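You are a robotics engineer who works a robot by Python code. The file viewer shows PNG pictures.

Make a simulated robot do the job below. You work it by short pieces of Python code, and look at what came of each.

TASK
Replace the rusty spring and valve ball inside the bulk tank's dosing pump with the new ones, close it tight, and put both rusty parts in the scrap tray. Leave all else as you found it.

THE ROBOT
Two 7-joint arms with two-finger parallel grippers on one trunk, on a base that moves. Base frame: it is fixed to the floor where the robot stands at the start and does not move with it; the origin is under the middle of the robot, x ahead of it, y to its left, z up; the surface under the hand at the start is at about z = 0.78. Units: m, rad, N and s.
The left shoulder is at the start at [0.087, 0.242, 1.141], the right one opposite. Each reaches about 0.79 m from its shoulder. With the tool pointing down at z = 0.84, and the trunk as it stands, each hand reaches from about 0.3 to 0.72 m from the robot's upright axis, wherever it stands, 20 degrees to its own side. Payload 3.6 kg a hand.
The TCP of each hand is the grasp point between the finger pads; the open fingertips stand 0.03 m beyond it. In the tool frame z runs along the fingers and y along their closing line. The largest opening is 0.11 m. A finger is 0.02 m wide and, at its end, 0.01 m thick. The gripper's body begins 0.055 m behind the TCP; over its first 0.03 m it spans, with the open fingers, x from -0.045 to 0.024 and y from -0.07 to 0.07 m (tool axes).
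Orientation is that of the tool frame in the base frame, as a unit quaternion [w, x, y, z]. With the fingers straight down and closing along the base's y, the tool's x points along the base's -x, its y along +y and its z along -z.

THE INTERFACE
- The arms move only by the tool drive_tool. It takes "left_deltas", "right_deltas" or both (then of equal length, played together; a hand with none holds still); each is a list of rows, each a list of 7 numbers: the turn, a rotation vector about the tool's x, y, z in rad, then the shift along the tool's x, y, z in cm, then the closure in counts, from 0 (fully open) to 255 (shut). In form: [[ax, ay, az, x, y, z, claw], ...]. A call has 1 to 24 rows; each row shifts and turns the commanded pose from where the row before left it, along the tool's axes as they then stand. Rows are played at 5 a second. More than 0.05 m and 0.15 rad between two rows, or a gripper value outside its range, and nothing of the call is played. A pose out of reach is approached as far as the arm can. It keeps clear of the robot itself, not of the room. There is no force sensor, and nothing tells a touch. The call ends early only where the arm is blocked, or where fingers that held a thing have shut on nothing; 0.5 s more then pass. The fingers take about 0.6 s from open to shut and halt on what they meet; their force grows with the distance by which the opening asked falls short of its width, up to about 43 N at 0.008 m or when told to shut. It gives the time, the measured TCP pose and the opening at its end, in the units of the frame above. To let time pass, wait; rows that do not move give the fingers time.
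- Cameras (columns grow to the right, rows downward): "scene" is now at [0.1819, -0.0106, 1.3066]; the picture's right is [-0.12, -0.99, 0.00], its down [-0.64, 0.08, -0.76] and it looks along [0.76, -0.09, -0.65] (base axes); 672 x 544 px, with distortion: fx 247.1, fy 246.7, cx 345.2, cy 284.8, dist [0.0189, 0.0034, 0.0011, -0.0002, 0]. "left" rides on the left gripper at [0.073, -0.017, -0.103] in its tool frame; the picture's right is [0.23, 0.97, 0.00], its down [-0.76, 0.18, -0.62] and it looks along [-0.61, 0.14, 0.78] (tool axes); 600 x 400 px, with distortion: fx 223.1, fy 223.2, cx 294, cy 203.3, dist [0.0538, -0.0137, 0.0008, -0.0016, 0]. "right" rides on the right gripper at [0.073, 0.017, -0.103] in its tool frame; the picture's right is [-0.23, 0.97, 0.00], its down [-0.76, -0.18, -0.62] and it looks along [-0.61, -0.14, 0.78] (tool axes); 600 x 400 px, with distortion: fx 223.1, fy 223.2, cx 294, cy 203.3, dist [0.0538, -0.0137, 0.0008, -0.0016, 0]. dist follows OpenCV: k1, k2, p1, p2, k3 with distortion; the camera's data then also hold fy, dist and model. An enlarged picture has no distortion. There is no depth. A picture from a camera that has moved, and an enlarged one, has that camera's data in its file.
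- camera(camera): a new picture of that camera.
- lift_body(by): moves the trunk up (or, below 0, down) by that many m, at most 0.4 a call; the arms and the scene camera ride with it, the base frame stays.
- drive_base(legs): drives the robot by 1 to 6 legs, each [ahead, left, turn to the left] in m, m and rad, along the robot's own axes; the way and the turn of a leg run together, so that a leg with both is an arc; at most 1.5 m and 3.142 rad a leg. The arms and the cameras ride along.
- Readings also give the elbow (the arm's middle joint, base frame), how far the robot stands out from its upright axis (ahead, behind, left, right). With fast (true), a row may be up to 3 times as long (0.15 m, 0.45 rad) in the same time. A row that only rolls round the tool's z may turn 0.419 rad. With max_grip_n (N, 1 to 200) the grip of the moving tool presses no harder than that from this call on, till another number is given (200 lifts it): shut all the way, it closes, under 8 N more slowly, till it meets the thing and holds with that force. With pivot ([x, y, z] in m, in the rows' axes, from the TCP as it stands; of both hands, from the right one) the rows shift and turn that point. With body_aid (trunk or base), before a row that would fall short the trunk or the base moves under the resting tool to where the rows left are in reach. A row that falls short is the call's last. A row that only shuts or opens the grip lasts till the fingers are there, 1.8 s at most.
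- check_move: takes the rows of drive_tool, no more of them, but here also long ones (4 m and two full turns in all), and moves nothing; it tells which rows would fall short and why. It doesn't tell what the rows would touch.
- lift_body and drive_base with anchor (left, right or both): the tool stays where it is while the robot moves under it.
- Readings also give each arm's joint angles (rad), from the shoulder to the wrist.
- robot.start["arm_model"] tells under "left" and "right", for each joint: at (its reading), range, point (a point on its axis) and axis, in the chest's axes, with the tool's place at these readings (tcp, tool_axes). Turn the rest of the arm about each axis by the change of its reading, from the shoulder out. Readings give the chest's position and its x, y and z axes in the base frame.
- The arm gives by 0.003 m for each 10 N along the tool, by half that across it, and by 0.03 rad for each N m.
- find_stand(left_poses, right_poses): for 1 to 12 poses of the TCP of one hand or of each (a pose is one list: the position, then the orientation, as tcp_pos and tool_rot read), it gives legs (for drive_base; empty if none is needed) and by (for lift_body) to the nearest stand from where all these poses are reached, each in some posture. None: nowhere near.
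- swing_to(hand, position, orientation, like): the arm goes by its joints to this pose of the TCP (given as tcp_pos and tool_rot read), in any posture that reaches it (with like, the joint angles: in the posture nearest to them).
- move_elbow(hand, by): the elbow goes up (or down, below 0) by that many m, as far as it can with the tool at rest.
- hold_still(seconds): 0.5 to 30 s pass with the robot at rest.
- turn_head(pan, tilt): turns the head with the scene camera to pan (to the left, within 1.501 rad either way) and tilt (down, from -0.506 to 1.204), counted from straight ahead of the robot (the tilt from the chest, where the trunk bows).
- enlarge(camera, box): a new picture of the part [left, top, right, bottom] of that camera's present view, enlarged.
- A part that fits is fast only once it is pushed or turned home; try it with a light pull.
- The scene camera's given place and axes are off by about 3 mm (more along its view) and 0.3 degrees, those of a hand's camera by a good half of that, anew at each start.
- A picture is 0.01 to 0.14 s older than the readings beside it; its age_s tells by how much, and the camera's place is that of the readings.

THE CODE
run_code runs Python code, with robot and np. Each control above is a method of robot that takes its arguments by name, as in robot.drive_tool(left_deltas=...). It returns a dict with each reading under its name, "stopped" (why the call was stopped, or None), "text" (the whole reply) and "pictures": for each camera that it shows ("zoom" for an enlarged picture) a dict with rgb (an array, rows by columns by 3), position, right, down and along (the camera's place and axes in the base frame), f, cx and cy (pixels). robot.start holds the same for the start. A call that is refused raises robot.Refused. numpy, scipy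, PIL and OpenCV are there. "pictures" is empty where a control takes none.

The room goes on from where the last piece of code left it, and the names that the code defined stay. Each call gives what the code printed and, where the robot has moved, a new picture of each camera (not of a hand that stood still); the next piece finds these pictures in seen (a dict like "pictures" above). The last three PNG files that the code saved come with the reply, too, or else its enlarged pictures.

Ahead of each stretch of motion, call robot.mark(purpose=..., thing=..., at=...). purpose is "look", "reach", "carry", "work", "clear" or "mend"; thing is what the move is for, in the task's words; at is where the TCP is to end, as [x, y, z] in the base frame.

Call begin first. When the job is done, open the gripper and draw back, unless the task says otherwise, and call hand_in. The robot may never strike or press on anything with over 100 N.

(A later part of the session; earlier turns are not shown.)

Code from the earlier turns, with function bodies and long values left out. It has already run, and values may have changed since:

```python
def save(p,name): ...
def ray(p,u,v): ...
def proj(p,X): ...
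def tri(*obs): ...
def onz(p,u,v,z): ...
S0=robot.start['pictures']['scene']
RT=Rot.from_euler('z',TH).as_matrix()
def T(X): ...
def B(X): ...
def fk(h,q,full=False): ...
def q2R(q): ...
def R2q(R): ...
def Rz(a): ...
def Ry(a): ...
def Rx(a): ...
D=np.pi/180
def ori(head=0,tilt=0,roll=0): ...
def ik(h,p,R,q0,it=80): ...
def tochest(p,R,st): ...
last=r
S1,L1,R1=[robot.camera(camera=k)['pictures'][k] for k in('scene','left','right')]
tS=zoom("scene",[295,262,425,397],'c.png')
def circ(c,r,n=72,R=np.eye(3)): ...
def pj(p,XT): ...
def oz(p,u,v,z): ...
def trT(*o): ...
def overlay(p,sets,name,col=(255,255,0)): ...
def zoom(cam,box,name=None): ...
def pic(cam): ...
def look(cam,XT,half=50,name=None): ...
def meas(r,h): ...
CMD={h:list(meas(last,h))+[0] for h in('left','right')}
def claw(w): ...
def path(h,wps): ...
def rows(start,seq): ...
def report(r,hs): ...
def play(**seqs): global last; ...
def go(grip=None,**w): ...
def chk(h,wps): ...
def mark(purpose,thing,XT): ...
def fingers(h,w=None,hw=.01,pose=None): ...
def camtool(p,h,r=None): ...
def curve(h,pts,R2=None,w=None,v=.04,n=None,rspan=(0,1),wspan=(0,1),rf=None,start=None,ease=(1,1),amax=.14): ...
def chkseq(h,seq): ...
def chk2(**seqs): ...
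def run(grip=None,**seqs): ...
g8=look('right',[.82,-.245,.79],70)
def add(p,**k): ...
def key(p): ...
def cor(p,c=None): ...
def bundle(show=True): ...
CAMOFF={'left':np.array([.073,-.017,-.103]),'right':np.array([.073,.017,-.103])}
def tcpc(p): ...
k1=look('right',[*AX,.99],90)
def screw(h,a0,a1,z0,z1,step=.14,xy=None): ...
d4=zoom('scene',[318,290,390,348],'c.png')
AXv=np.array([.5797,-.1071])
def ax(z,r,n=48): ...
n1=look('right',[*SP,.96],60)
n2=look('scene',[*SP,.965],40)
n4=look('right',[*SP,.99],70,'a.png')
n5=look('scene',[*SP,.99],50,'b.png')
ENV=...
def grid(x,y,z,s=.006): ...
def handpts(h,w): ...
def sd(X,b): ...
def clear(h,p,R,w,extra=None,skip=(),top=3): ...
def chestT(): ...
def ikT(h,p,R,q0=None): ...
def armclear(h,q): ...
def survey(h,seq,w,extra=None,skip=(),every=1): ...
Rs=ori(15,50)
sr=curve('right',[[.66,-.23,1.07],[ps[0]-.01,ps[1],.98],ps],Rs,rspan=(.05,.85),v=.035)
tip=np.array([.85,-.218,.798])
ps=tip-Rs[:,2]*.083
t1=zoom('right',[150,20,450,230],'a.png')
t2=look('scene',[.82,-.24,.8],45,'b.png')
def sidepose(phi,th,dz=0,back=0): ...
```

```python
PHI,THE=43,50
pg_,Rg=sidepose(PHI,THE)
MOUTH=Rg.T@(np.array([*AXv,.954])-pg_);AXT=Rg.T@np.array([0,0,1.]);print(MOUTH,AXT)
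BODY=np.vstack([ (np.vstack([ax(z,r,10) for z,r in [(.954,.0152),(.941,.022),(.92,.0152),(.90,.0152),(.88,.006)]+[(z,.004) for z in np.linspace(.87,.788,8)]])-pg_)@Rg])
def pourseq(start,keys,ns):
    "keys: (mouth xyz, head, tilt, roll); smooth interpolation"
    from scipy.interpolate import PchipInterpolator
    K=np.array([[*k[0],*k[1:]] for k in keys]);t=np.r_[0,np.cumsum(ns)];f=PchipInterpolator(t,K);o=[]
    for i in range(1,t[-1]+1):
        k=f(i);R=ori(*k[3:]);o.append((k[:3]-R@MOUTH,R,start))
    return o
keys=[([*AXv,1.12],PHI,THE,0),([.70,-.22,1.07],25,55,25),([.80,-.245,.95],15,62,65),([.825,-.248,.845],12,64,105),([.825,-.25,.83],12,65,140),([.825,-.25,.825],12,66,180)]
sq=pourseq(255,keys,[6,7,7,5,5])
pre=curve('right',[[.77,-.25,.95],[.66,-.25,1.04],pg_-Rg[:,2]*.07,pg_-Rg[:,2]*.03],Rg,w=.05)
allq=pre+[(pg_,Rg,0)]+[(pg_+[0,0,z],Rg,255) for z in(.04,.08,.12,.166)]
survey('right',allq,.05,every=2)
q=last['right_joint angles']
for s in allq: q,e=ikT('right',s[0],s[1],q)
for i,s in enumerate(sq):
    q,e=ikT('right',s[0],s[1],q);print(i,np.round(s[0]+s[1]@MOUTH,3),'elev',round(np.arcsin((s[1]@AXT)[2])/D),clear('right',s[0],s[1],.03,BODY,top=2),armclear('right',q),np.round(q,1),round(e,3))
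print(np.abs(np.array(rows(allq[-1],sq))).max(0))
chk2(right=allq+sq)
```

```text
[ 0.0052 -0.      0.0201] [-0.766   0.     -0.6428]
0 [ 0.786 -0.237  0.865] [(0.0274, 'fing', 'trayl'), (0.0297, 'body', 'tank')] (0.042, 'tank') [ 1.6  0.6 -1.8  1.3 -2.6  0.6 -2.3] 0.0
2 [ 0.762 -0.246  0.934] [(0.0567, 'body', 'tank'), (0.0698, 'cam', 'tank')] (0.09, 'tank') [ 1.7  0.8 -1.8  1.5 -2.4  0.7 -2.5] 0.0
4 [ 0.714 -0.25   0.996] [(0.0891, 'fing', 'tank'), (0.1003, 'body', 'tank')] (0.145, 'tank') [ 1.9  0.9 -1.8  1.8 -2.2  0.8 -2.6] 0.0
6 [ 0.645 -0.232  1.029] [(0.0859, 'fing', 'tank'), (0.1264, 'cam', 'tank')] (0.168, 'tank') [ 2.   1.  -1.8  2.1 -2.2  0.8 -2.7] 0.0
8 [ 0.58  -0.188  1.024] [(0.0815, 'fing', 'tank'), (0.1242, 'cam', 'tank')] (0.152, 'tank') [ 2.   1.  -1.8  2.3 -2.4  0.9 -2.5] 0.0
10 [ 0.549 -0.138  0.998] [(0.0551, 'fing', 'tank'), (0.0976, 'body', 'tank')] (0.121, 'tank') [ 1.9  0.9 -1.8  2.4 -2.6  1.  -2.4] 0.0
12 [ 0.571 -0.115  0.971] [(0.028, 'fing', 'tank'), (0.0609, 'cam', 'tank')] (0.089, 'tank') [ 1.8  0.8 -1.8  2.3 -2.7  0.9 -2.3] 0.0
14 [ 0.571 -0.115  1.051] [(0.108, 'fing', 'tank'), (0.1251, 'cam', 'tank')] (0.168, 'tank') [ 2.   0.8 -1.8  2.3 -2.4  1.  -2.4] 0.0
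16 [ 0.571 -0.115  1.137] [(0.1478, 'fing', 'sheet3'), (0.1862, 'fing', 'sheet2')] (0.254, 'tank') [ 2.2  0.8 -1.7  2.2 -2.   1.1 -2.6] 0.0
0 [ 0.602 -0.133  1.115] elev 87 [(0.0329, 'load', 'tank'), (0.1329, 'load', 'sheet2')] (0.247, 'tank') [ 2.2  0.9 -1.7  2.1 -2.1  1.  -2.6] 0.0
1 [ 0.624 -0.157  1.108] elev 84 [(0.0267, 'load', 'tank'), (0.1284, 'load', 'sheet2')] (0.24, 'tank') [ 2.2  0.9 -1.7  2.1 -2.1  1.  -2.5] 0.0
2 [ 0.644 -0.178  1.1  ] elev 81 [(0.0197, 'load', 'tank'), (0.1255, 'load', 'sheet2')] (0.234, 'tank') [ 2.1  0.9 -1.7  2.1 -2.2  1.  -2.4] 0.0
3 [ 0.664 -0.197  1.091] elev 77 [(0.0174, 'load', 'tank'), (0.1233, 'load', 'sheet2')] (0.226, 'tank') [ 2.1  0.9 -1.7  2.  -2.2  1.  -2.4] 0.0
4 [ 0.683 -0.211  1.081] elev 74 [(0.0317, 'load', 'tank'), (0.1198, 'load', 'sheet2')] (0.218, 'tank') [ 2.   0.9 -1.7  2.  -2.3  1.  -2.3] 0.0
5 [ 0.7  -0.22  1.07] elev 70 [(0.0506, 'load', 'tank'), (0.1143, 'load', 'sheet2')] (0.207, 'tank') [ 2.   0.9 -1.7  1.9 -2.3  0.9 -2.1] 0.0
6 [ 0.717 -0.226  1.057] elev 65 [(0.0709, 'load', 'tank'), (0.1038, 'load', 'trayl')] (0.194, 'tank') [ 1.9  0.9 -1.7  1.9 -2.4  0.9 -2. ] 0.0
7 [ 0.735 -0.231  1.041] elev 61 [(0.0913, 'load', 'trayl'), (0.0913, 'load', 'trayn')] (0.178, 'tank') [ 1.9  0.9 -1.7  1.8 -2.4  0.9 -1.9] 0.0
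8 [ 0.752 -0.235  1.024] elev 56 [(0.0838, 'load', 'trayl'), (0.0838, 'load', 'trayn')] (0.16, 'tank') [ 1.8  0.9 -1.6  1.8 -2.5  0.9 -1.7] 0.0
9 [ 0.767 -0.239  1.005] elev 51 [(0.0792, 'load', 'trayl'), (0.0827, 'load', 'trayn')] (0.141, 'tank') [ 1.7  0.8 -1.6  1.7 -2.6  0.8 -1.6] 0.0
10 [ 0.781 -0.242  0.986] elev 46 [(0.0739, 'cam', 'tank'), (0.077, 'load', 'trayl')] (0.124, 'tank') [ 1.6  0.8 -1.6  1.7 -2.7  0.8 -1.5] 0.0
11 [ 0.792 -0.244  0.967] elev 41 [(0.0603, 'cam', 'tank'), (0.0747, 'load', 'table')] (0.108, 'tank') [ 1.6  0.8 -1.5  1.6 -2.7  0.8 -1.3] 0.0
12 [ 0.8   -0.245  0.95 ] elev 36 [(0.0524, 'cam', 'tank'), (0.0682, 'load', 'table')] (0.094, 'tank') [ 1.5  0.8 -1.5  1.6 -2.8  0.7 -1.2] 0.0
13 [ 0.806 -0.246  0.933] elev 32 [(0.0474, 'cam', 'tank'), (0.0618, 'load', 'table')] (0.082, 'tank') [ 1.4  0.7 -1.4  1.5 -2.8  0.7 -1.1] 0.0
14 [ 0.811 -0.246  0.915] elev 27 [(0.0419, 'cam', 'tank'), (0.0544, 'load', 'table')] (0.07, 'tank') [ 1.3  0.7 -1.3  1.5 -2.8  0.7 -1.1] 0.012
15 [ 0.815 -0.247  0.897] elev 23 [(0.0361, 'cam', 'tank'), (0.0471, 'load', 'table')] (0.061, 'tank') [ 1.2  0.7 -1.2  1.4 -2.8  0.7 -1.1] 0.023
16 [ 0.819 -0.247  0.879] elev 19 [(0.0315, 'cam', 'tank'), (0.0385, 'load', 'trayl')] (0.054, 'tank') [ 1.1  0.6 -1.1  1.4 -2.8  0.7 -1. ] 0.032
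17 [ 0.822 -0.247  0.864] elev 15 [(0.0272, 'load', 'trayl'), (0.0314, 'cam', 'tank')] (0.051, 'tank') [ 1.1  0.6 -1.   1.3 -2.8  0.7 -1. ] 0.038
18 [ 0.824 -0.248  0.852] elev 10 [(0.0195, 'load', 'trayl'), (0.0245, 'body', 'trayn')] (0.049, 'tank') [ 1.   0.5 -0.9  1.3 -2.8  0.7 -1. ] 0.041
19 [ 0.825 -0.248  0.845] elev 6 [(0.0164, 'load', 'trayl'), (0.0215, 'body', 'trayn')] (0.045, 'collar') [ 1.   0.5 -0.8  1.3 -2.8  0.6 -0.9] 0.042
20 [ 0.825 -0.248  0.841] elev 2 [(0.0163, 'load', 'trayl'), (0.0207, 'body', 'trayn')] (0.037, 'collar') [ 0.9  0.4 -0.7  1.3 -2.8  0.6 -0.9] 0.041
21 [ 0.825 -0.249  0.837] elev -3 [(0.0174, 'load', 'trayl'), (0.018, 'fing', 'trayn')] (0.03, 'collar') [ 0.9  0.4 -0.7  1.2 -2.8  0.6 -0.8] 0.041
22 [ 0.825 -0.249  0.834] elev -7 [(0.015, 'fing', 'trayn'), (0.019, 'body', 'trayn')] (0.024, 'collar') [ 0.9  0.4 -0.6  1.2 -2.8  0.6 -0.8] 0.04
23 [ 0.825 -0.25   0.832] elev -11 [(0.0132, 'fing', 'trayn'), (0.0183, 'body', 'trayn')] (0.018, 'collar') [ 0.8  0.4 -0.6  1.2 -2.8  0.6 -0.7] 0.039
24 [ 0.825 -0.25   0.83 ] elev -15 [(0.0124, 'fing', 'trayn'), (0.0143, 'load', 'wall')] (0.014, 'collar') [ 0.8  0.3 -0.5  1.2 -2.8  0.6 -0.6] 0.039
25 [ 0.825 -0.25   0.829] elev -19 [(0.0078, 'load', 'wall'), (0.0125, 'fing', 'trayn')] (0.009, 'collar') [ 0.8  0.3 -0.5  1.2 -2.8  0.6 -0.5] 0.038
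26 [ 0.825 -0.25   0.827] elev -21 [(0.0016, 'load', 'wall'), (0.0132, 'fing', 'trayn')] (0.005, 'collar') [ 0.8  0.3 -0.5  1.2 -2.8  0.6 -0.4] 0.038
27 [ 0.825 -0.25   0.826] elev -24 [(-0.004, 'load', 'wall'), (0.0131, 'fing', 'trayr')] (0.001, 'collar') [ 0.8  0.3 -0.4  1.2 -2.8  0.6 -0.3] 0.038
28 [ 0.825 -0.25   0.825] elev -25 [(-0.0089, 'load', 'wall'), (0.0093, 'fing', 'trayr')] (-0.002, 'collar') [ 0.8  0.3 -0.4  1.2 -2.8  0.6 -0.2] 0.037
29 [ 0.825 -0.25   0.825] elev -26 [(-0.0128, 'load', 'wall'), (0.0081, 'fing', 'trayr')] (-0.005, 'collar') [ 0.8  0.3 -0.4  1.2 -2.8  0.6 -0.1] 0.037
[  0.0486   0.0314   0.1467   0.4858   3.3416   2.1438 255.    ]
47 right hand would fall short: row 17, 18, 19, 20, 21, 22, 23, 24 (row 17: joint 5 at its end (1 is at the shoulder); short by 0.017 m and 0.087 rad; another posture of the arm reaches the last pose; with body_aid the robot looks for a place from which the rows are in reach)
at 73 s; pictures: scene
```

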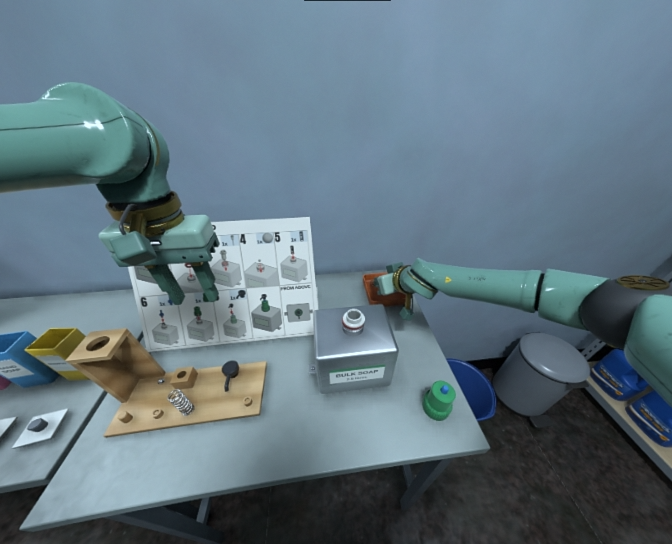

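```python
print('wall foot',oz(S0,535,388,0),oz(S1,480,375,0),'table far',oz(tS,500,26,.781))
q0=np.array(last['right_joint angles'])
def follow(h,p,R,q,start=None):
    for s in curve(h,[p],R,start=start): q,e=ikT(h,s[0],s[1],q)
    return q,e
for hd in(15,22,30,38):
    for tl in(55,60,65,70):
        R=ori(hd,tl,60);p=np.array([.815,-.25,.83])-R@MOUTH
        q,e=follow('right',p,R,q0);print('tray',hd,tl,np.round(q,2),round(e,3),armclear('right',q))
for hd in(43,48,53):
    for tl in(50,55,60):
        p,R=sidepose(hd,tl);q,e=follow('right',p,R,q0);q2,e2=follow('right',p+[0,0,.166],R,q,(p,R,0));print('pump',hd,tl,np.round(q,2),round(e,3),np.round(q2,2),round(e2,3))
```

```text
wall foot [ 0.9153 -0.9519  0.    ] [ 0.9031 -0.8979 -0.    ] table far [ 0.9359 -0.3346  0.781 ]
tray 15 55 [ 1.23  0.6  -1.29  1.24 -2.69  0.63 -1.56] 0.0 (0.058, 'tank')
tray 15 60 [ 1.13  0.59 -1.16  1.26 -2.83  0.57 -1.51] 0.0 (0.057, 'tank')
tray 15 65 [ 0.8   0.36 -0.5   1.27 -2.83  0.64 -2.14] 0.007 (0.018, 'collar')
tray 15 70 [ 0.75  0.34 -0.46  1.26 -2.83  0.52 -2.15] 0.0 (0.006, 'collar')
tray 22 55 [ 1.29  0.62 -1.37  1.19 -2.37  0.49 -1.8 ] 0.0 (0.068, 'trayn')
tray 22 60 [ 1.21  0.63 -1.28  1.21 -2.49  0.41 -1.72] 0.0 (0.061, 'trayn')
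tray 22 65 [ 1.11  0.62 -1.17  1.21 -2.61  0.33 -1.66] 0.0 (0.055, 'trayn')
tray 22 70 [ 1.02  0.59 -1.04  1.2  -2.69  0.24 -1.65] 0.0 (0.049, 'table')
tray 30 55 [ 1.36  0.62 -1.49  1.1  -1.81  0.39 -2.29] 0.0 (0.066, 'trayn')
tray 30 60 [ 1.34  0.64 -1.5   1.12 -1.74  0.24 -2.29] 0.0 (0.059, 'trayn')
tray 30 65 [ 1.32  0.65 -1.54  1.12 -1.48  0.09 -2.46] 0.0 (0.053, 'trayn')
tray 30 70 [ 1.36  0.65 -1.69  1.1  -1.89 -0.13 -1.86] 0.0 (0.047, 'trayn')
tray 38 55 [ 1.34  0.6  -1.42  0.98 -1.37  0.5  -2.92] 0.0 (0.066, 'trayn')
tray 38 60 [ 1.15  0.57 -1.05  0.99 -1.57  0.57 -2.97] 0.01 (0.059, 'trayn')
tray 38 65 [ 1.05  0.54 -0.88  1.01 -1.57  0.56 -2.97] 0.047 (0.054, 'trayn')
tray 38 70 [ 0.95  0.49 -0.7   1.01 -1.57  0.58 -2.97] 0.092 (0.049, 'trayn')
pump 43 50 [ 1.79  0.82 -1.78  2.25 -2.66  0.95 -2.36] 0.0 [ 2.18  0.81 -1.62  2.18 -2.07  1.09 -2.64] 0.0
pump 43 55 [ 1.7   0.86 -1.74  2.28 -2.8   0.92 -2.3 ] 0.0 [ 2.16  0.85 -1.63  2.24 -2.17  1.01 -2.53] 0.0
pump 43 60 [ 1.03  0.81 -1.05  2.3  -2.83  1.12 -2.78] 0.009 [ 1.49  0.76 -0.92  2.29 -2.51  1.46 -2.86] 0.0
pump 48 50 [ 1.81  0.84 -1.8   2.22 -2.53  0.83 -2.46] 0.0 [ 2.21  0.83 -1.67  2.15 -1.93  0.99 -2.76] 0.0
pump 48 55 [ 1.73  0.88 -1.77  2.25 -2.68  0.78 -2.38] 0.0 [ 2.18  0.87 -1.68  2.21 -2.03  0.9  -2.66] 0.0
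pump 48 60 [ 1.62  0.92 -1.7   2.27 -2.82  0.73 -2.32] 0.0 [ 2.21  0.91 -1.76  2.26 -2.14  0.77 -2.51] 0.0
pump 53 50 [ 1.85  0.85 -1.85  2.19 -2.38  0.71 -2.58] 0.0 [ 2.26  0.84 -1.74  2.12 -1.77  0.89 -2.9 ] 0.0
pump 53 55 [ 1.78  0.89 -1.82  2.21 -2.52  0.64 -2.49] 0.0 [ 2.24  0.89 -1.75  2.17 -1.85  0.78 -2.81] 0.0
pump 53 60 [ 1.69  0.93 -1.78  2.23 -2.67  0.58 -2.4 ] 0.0 [ 2.23  0.92 -1.8   2.22 -1.95  0.66 -2.69] 0.0
at 73 s; pictures: none, as the robot has not moved
```

```python
ENV['wall']=([.94,-1,0],[1.2,1,2])
PHI,THE=48,55
pg_,Rg=sidepose(PHI,THE);ROFF=np.array([0,.0012,.0012])
go(right=[(ps-[0,0,.005],None,None,.006)])
mark("clear","rusty spring",[.77,-.25,.95])
go(right=[(None,None,.036)])
pre=curve('right',[[.775,-.245,.95],[.66,-.25,1.03],pg_-ROFF-Rg[:,2]*.07,pg_-ROFF-Rg[:,2]*.022],Rg,w=.048,v=.04)
mark("reach","pump body",pg_)
run(right=pre)
b1=look('right',[*AXv,.95],70);b2=look('scene',[*AXv,.95],40);b3=look('scene',[.82,-.24,.8],45,'c.png');print(tcpc(b1),pg_-Rg[:,2]*.022)
ss=[ax(.954,.0152),ax(.9425,.022),fingers('right')]
overlay(b1,ss,'a.png',(0,255,255));overlay(b2,ss,'b.png',(0,255,255))
```

```text
right t 73.3 pos [ 0.7884 -0.2315  0.8482] err mm [-0.1  2.9  1.8] rot err [ 0.001 -0.003  0.007] w 0.0212 q [ 1.52  0.59 -1.74  1.31 -2.61  0.63 -2.3 ]
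right t 73.9 pos [ 0.788  -0.2309  0.8488] err mm [-0.6  3.6  2.4] rot err [0.    0.001 0.012] w 0.0353 q [ 1.52  0.59 -1.74  1.3  -2.61  0.62 -2.3 ]
12 every row is in reach
right t 76.7 pos [ 0.5599 -0.1305  0.9826] err mm [1.8 1.8 1.8] rot err [0.001 0.    0.007] w 0.0473 q [ 1.78  0.94 -1.78  2.31 -2.62  0.77 -2.41]
[ 0.5611 -0.1303  0.9827] [ 0.558  -0.1311  0.982 ]
at 77 s; pictures: scene, right, c.png, a.png, b.png
```

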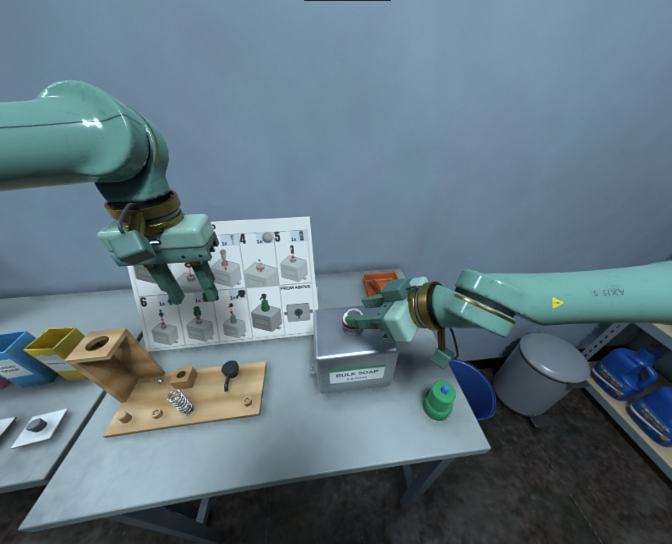

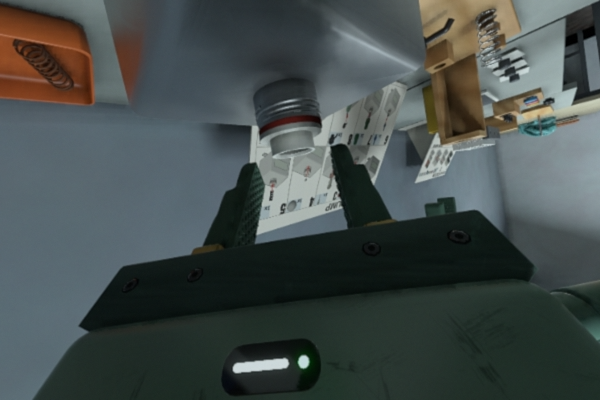

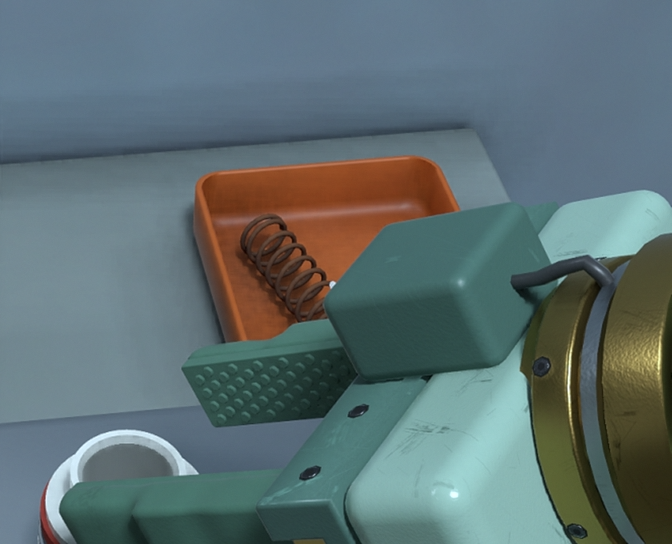

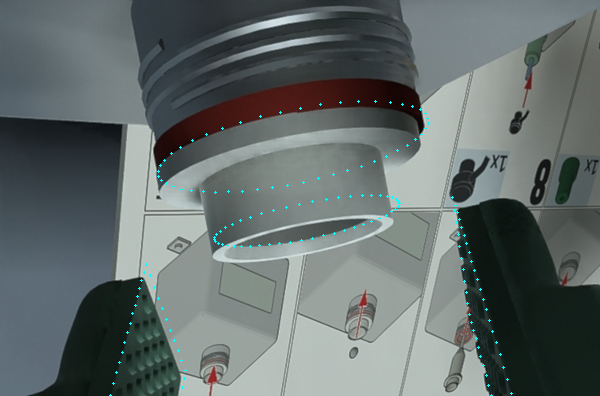

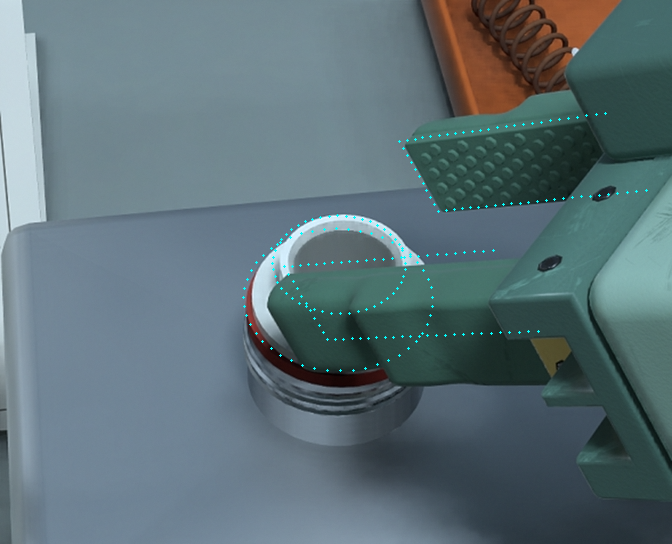

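```python
mo=[*AXv,.954]
add(b1,mouth=(303,238));add(n1,mouth=tuple(pj(n1,mo)+[-2,16]));add(n4,mouth=(300,144));add(d4,mouth=(326,229));add(n2,mouth=(337,303));add(n5,mouth=(342,367));add(t2,mouth=(127,474))
add(k1,collartop=tuple(pj(k1,[.580,-.1068,.9897])+[0,8]))
P=bundle()
AXv=P['mouth'][:2].copy();ZM=P['mouth'][2]
ss=[ax(ZM,.0152),ax(ZM-.0115,.022),fingers('right')]
overlay(b1,ss,'a.png',(0,255,255));overlay(b2,ss,'b.png',(0,255,255))
```

```text
scene [-0.0001  0.0016 -0.0009  0.0033 -0.0045  0.0024] [0.001  0.0013 0.0014 0.0022 0.0021 0.0016]
left [-0.0007  0.0009 -0.001  -0.0022 -0.0048  0.0011] [0.0006 0.0009 0.0013 0.0016 0.0018 0.0017]
right [-0.0006  0.0003  0.0001  0.0004 -0.0013 -0.0003] [0.0005 0.001  0.0014 0.0017 0.0017 0.0016]
rms 0.8973343374032117 3.876720471444628 pose max [0.0005 0.0007 0.0005 0.0006 0.001  0.0005]
ball [0.5865 0.309  0.7987] [0.001  0.001  0.0017]
block [0.5815 0.2572 0.8227] [0.001  0.0009 0.0017]
tall [0.5814 0.3423 0.9465] [0.0012 0.0012 0.0017]
cup1 [0.5166 0.2864 0.8048] [0.001  0.001  0.0017]
cup2 [0.5163 0.1174 0.8042] [0.0007 0.0007 0.0016]
bigpeg [0.5172 0.3418 0.8115] [0.0011 0.0012 0.0019]
smallpeg [0.5859 0.162  0.8052] [0.0009 0.0008 0.0017]
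headtop [ 0.579  -0.1068  1.0445] [0.0005 0.0004 0.0014]
collartop [ 0.5799 -0.1067  0.9911] [0.0004 0.0003 0.0014]
b_fl [0.5977 0.2727 0.824 ] [0.0012 0.0011 0.0018]
b_fr [0.5989 0.2413 0.8217] [0.0012 0.001  0.0019]
b_nr [0.5652 0.2417 0.8212] [0.001  0.001  0.0019]
b_nl [0.5648 0.273  0.8234] [0.0009 0.001  0.0017]
t_fl [0.6117 0.3716 0.9466] [0.0014 0.0013 0.0018]
t_fr [0.6116 0.3128 0.9471] [0.0013 0.0011 0.0018]
t_nr [0.5512 0.3116 0.9465] [0.0011 0.001  0.0017]
t_nl [0.5534 0.3726 0.9453] [0.0012 0.0012 0.0017]
wall_foot [0.6024 0.312  0.7936] [0.0012 0.0013 0.0019]
lwall_foot [0.5527 0.3634 0.7931] [0.0014 0.0014 0.0022]
wall_corner [0.6035 0.3635 0.7921] [0.0012 0.0013 0.0018]
stem [ 0.5804 -0.1072  1.0275] [0.0004 0.0003 0.0014]
mouth [ 0.5808 -0.1075  0.9554] [0.0005 0.0004 0.0008]
at 77 s; pictures: a.png, b.png
```

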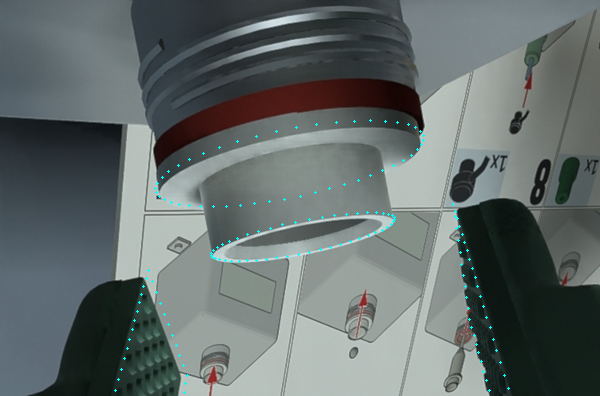

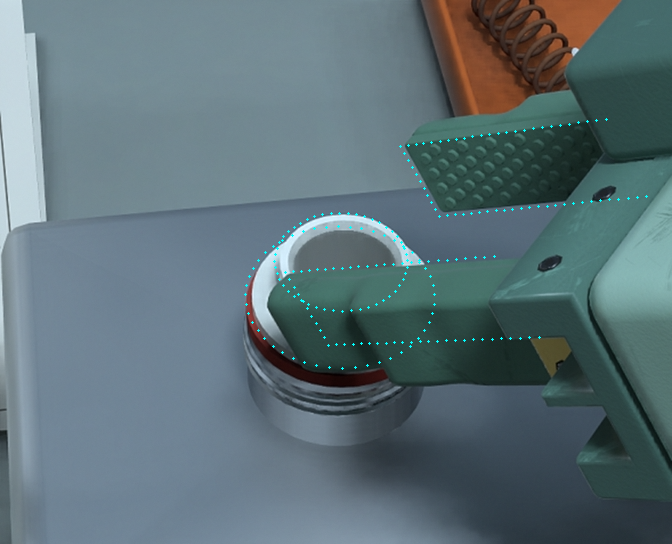

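```python
ROFF=np.array([.0022,.0018,.0019])
AXv=np.array([.5805,-.1073])
pg_,Rg=sidepose(PHI,THE,dz=.002)
MOUTH=Rg.T@(np.array([*AXv,ZM])-pg_);AXT=Rg.T@np.array([0,0,1.])
go(right=[(pg_-ROFF,None,.04,.008)])
go(grip=30,right=[(None,None,0)])
b4=look('right',[*AXv,.95],70,'a.png');b5=look('scene',[*AXv,.95],40,'b.png');print(tcpc(b4),pg_)
```

```text
right t 77.7 pos [ 0.5685 -0.1186  0.9703] err mm [-0.2  1.1  0.8] rot err [0.003 0.001 0.01 ] w 0.0413 q [ 1.74  0.89 -1.78  2.26 -2.66  0.76 -2.39]
right t 78.6 pos [ 0.5699 -0.119   0.9703] err mm [1.2 0.8 0.8] rot err [ 0.002 -0.005  0.01 ] w 0.0289 q [ 1.74  0.89 -1.78  2.26 -2.67  0.76 -2.39]
[ 0.5696 -0.1188  0.9724] [ 0.5709 -0.118   0.9714]
at 79 s; pictures: scene, right, a.png, b.png
```

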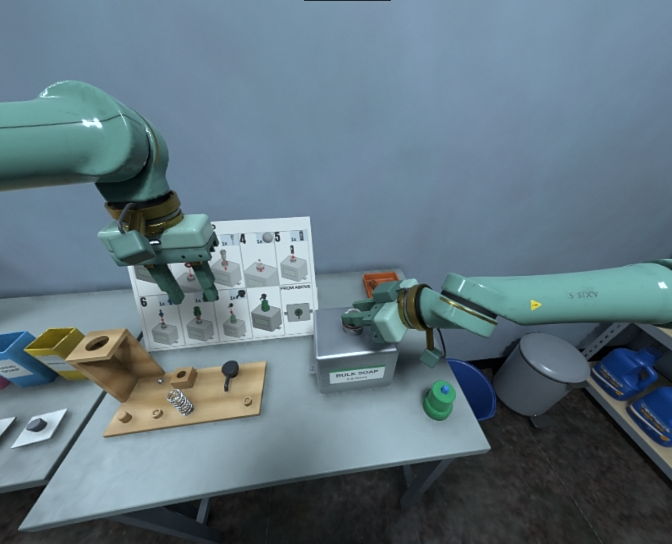

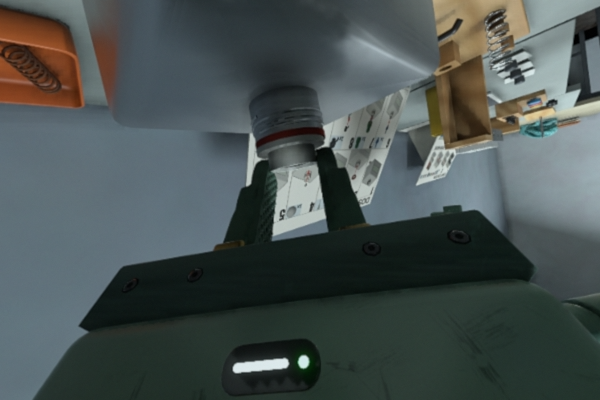

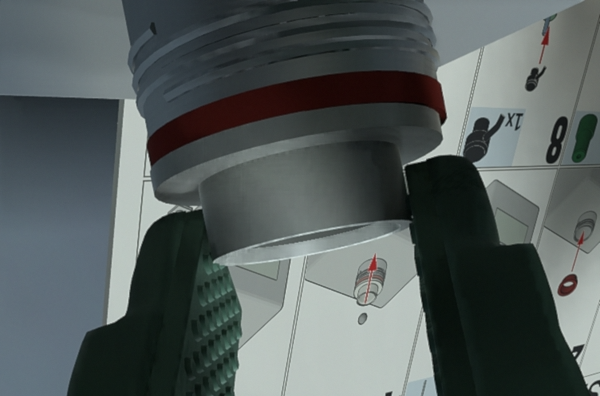

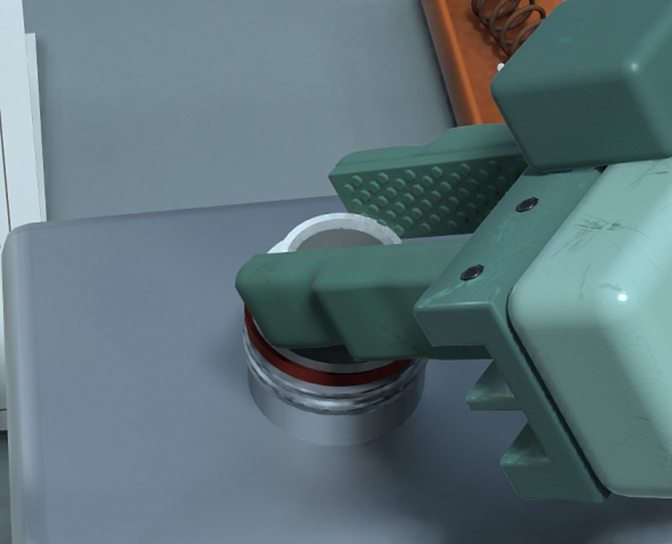

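```python
PGC=CMD['right'][0].copy()
mark("carry","pump body with the rusty ball",pg_+[0,0,.165])
go(right=[(PGC+[0,0,.006],None,None,.003),(PGC+[0,0,.03],None,None,.008)])
b6=look('right',[*AXv,.96],90,'a.png');b7=look('scene',[*AXv,.96],40,'b.png');print(tcpc(b6))
```

```text
right t 80.0 pos [ 0.5682 -0.1193  1.001 ] err mm [-0.5  0.4  1.5] rot err [ 0.001 -0.003  0.011] w 0.0289 q [ 1.83  0.9  -1.76  2.28 -2.55  0.79 -2.43]
[ 0.5687 -0.1198  1.0017]
at 80 s; pictures: scene, right, a.png, b.png
```

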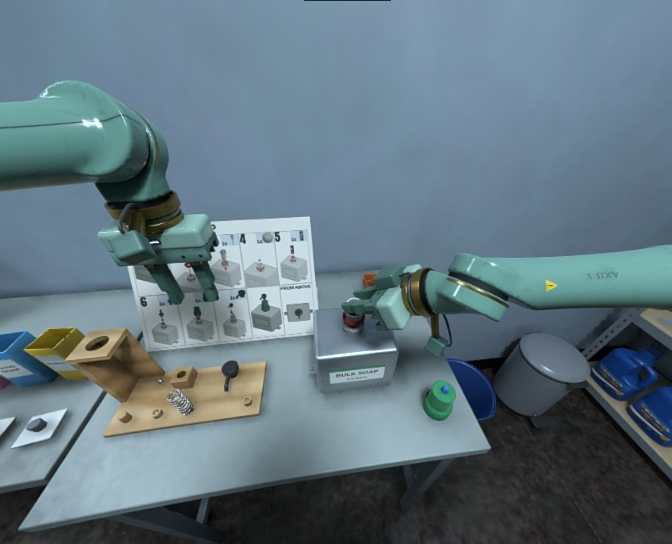

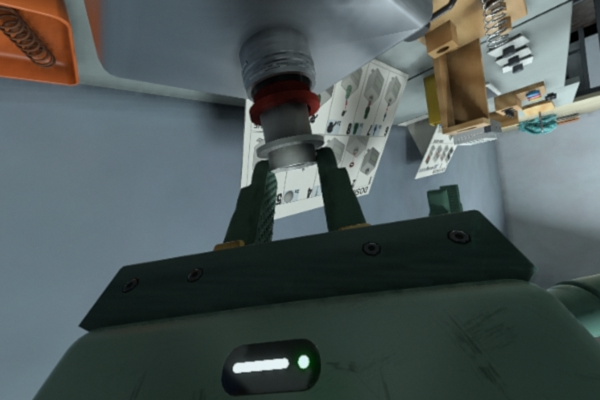

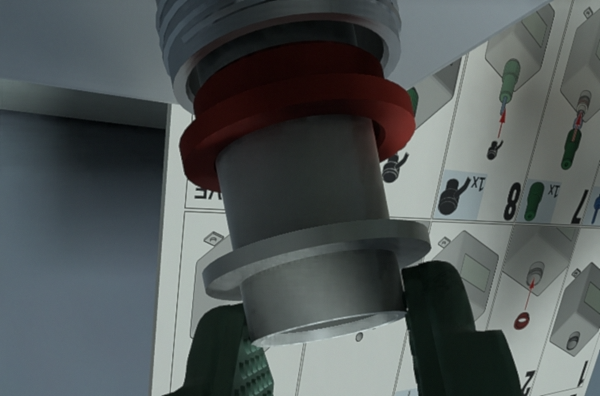

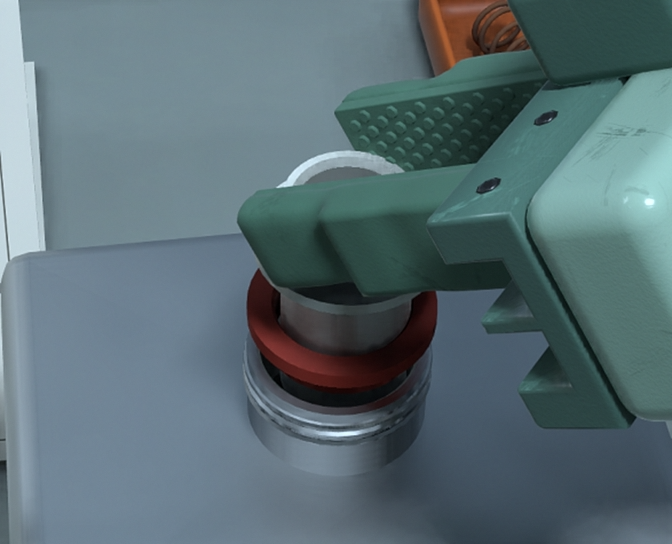

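```python
b8=look('right',[*AXv,.955],60);b9=look('scene',[*AXv,.95],25);save(b8,'c.png')
ss=[ax(.9375,.022),ax(.9545,.0225)]
overlay(b8,ss,'a.png',(0,255,255));overlay(b9,ss,'b.png',(0,255,255))
```

```text
at 80 s; pictures: c.png, a.png, b.png
```

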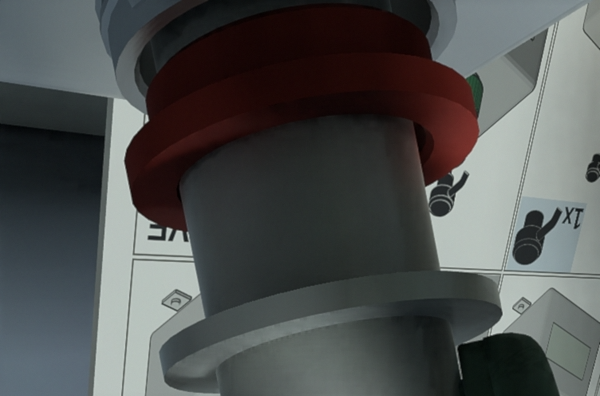

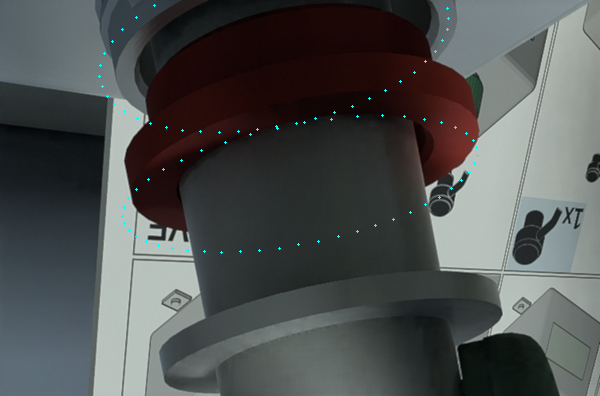

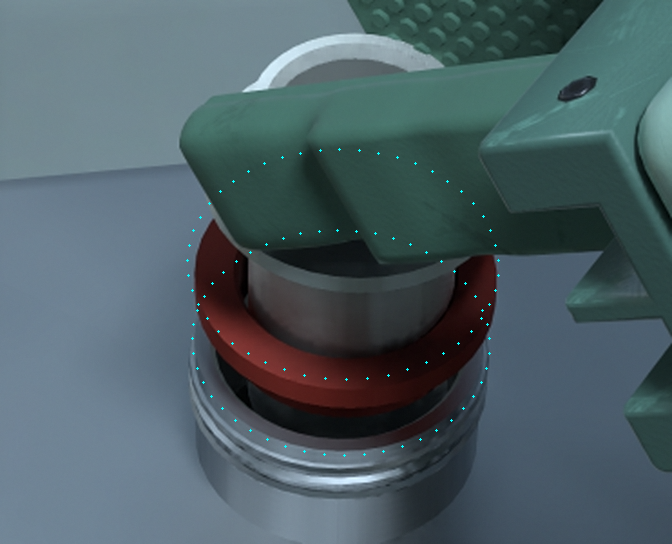

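```python
print('mouth now',trT((b6,329,327),(b9,357,110)))
print('mouth at grip',trT((b4,313,243),(b5,344,262)))
print('gasket top',trT((b8,301,160),(b9,346,284)))
print('neck top',trT((b6,286,66),(b9,341,338)),pj(b6,[*AXv,.9375]),pj(b9,[*AXv,.9375]))
overlay(b6,[ax(.9375,.0205),ax(.951,.0222),ax(.9755,.022)],'a.png',(0,255,255))
```

```text
mouth now (array([ 0.579 , -0.1084,  0.9856]), array([0.0004, 0.0004]))
mouth at grip (array([ 0.579 , -0.1079,  0.9567]), array([0., 0.]))
gasket top (array([ 0.5789, -0.1077,  0.951 ]), array([0., 0.]))
neck top (array([ 0.5797, -0.107 ,  0.9369]), array([0.0011, 0.0011])) [279.6713  76.607 ] [340.5    338.4505]
at 80 s; pictures: a.png
```

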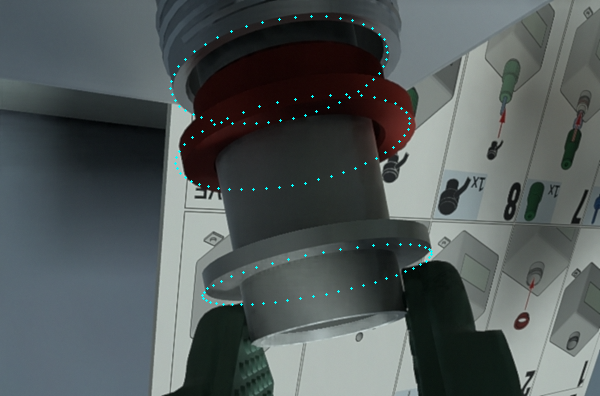

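```python
PG2=PGC+[.0014,.0012,0]
mark("mend","pump gasket",pg_+[0,0,.018])
go(right=[(PG2+[0,0,.029],None,None,.003),(PG2+[0,0,.018],None,None,.004)])
b6=look('right',[*AXv,.955],80,'a.png');b7=look('scene',[*AXv,.95],30,'b.png');print(tcpc(b6))
```

```text
right t 81.2 pos [ 0.57   -0.1177  0.9903] err mm [-0.1  0.9  2.8] rot err [ 0.004 -0.005  0.012] w 0.0289 q [ 1.79  0.89 -1.76  2.27 -2.6   0.78 -2.41]
[ 0.5701 -0.1173  0.9894]
at 81 s; pictures: scene, right, a.png, b.png
```

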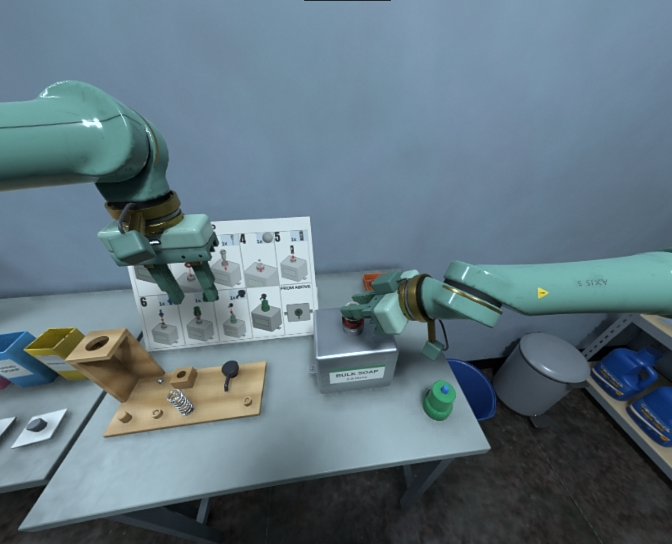

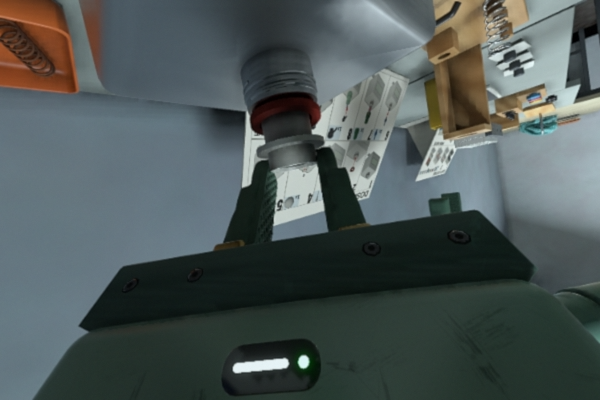

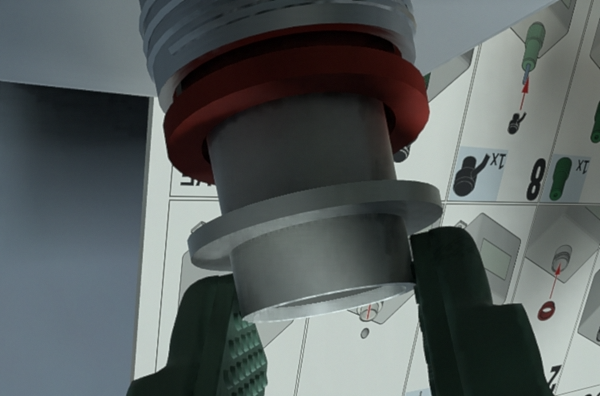

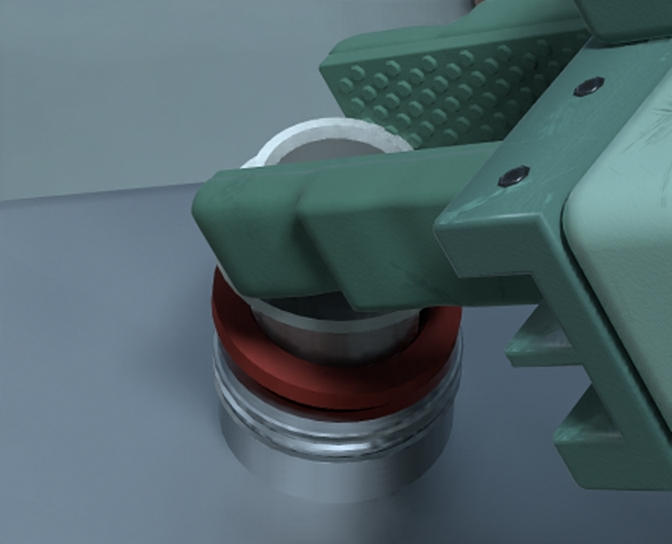

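```python
go(right=[(PG2+[0,0,.006],None,None,.006),(PG2+[0,0,-.0015],None,None,.004)])
b6=look('right',[*AXv,.945],70,'c.png');print(tcpc(b6))
go(right=[(PG2+[0,0,.012],None,None,.005)])
b8=look('right',[*AXv,.945],70,'a.png');b7=look('scene',[*AXv,.95],30,'b.png');print(tcpc(b8))
```

```text
right t 82.4 pos [ 0.5702 -0.1152  0.9703] err mm [0.1 3.4 2.3] rot err [ 0.003 -0.007  0.01 ] w 0.0289 q [ 1.73  0.88 -1.77  2.26 -2.67  0.77 -2.39]
[ 0.5695 -0.117   0.9716]
right t 83.4 pos [ 0.5681 -0.1193  0.9828] err mm [-2.  -0.8  1.3] rot err [ 0.    -0.004  0.012] w 0.0289 q [ 1.77  0.89 -1.76  2.26 -2.62  0.78 -2.41]
[ 0.5695 -0.1182  0.9831]
at 83 s; pictures: scene, right, c.png, a.png, b.png
```

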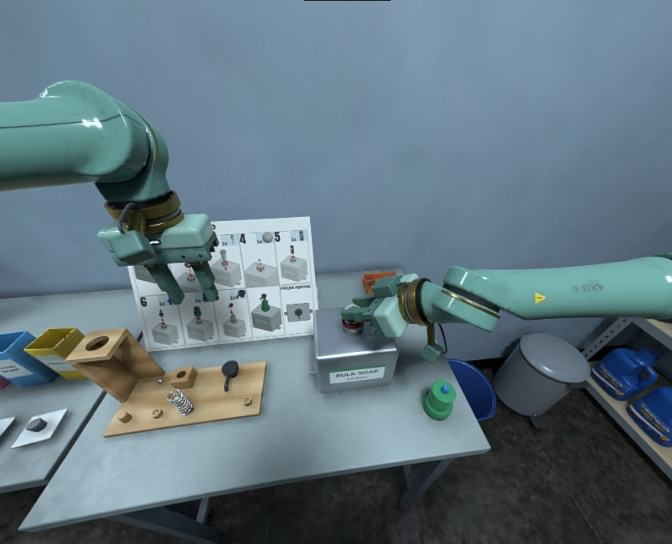

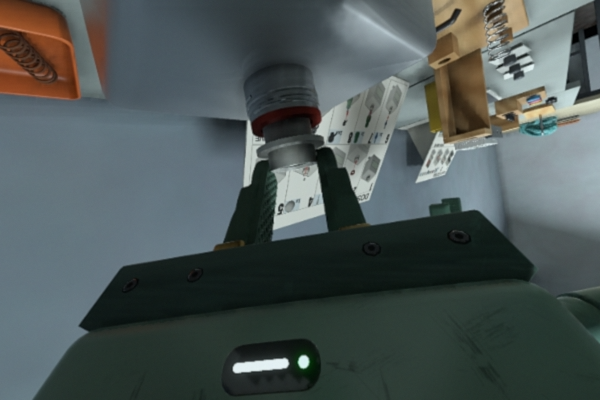

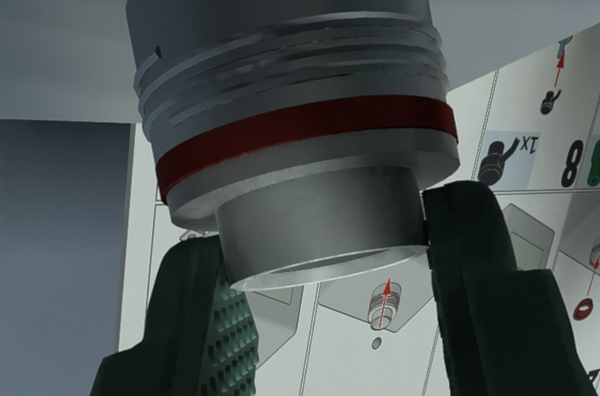

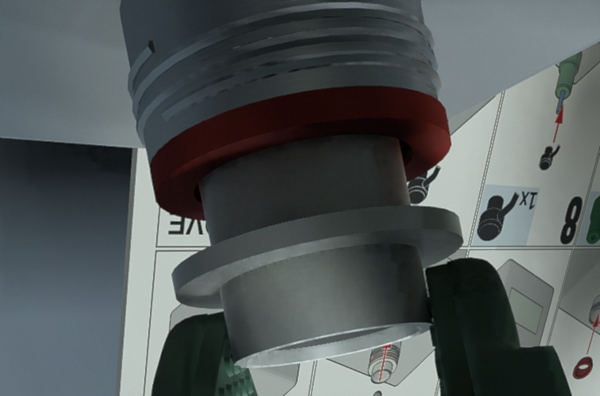

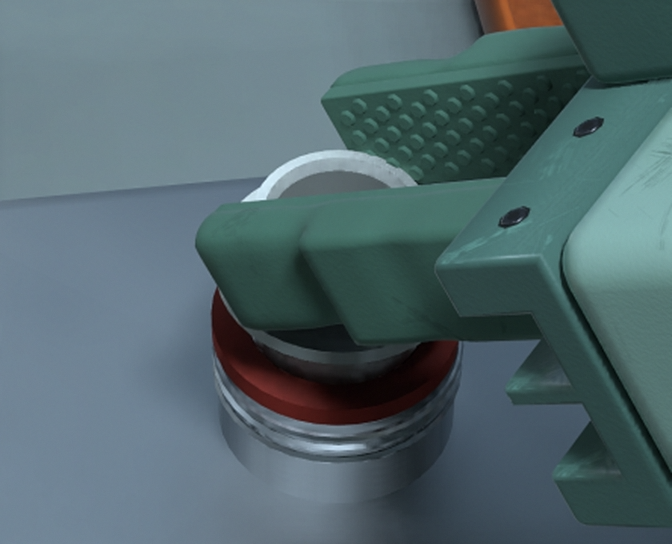

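```python
PG3=PG2+[.0002,.0005,0]
mark("carry","pump body with the rusty ball",pg_+[0,0,.165])
go(right=[(PG3+[0,0,.03],None,None,.009),(PG3+[0,0,.062],None,None,.011)])
b8=look('right',[*AXv,.97],130,'a.png');b7=look('scene',[*AXv,.97],40,'b.png');print(tcpc(b8))
```

```text
right t 84.9 pos [ 0.5685 -0.1169  1.0345] err mm [-1.8  1.1  3. ] rot err [ 0.    -0.004  0.012] w 0.0289 q [ 1.92  0.89 -1.75  2.28 -2.44  0.8  -2.47]
[ 0.5714 -0.1157  1.0341]
at 85 s; pictures: scene, right, a.png, b.png
```

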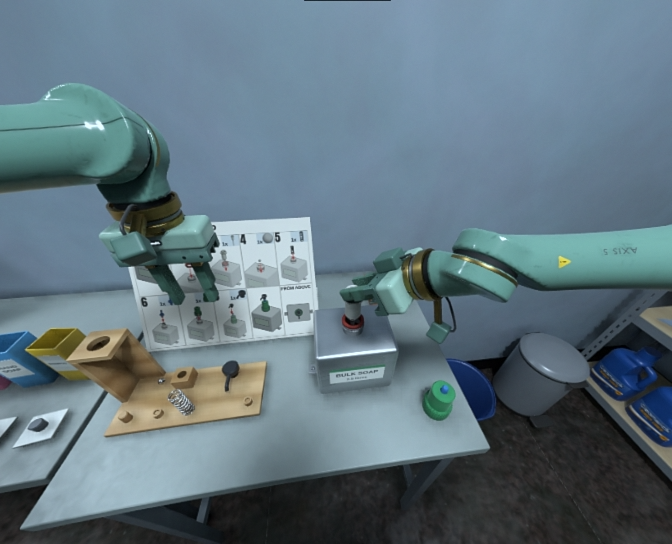

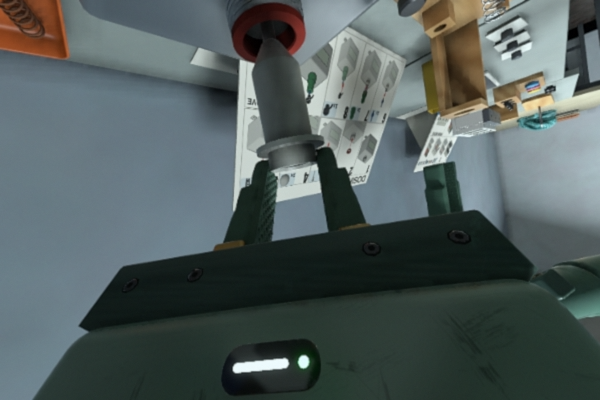

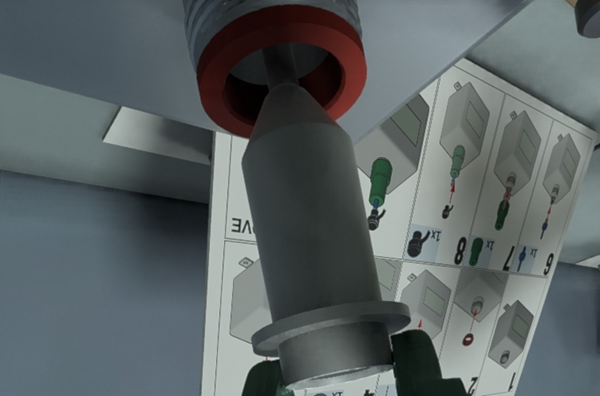

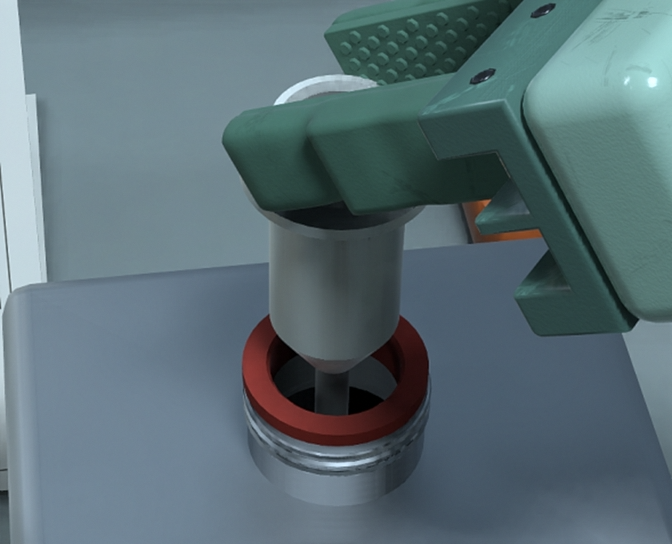

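```python
go(right=[(PG3+[0,0,.166],None,None,.027)])
b7=look('scene',[*AXv,1.03],60,'b.png');print(tcpc(pic('right')))
b10=pic('left');save(b10,'a.png')
```

```text
right t 86.2 pos [ 0.5662 -0.1198  1.1361] err mm [-4.1 -1.7  0.6] rot err [ 0.    -0.004  0.012] w 0.0289 q [ 2.16  0.89 -1.65  2.22 -2.03  0.91 -2.68]
[ 0.5681 -0.1196  1.1363]
at 86 s; pictures: scene, right, b.png, a.png
```

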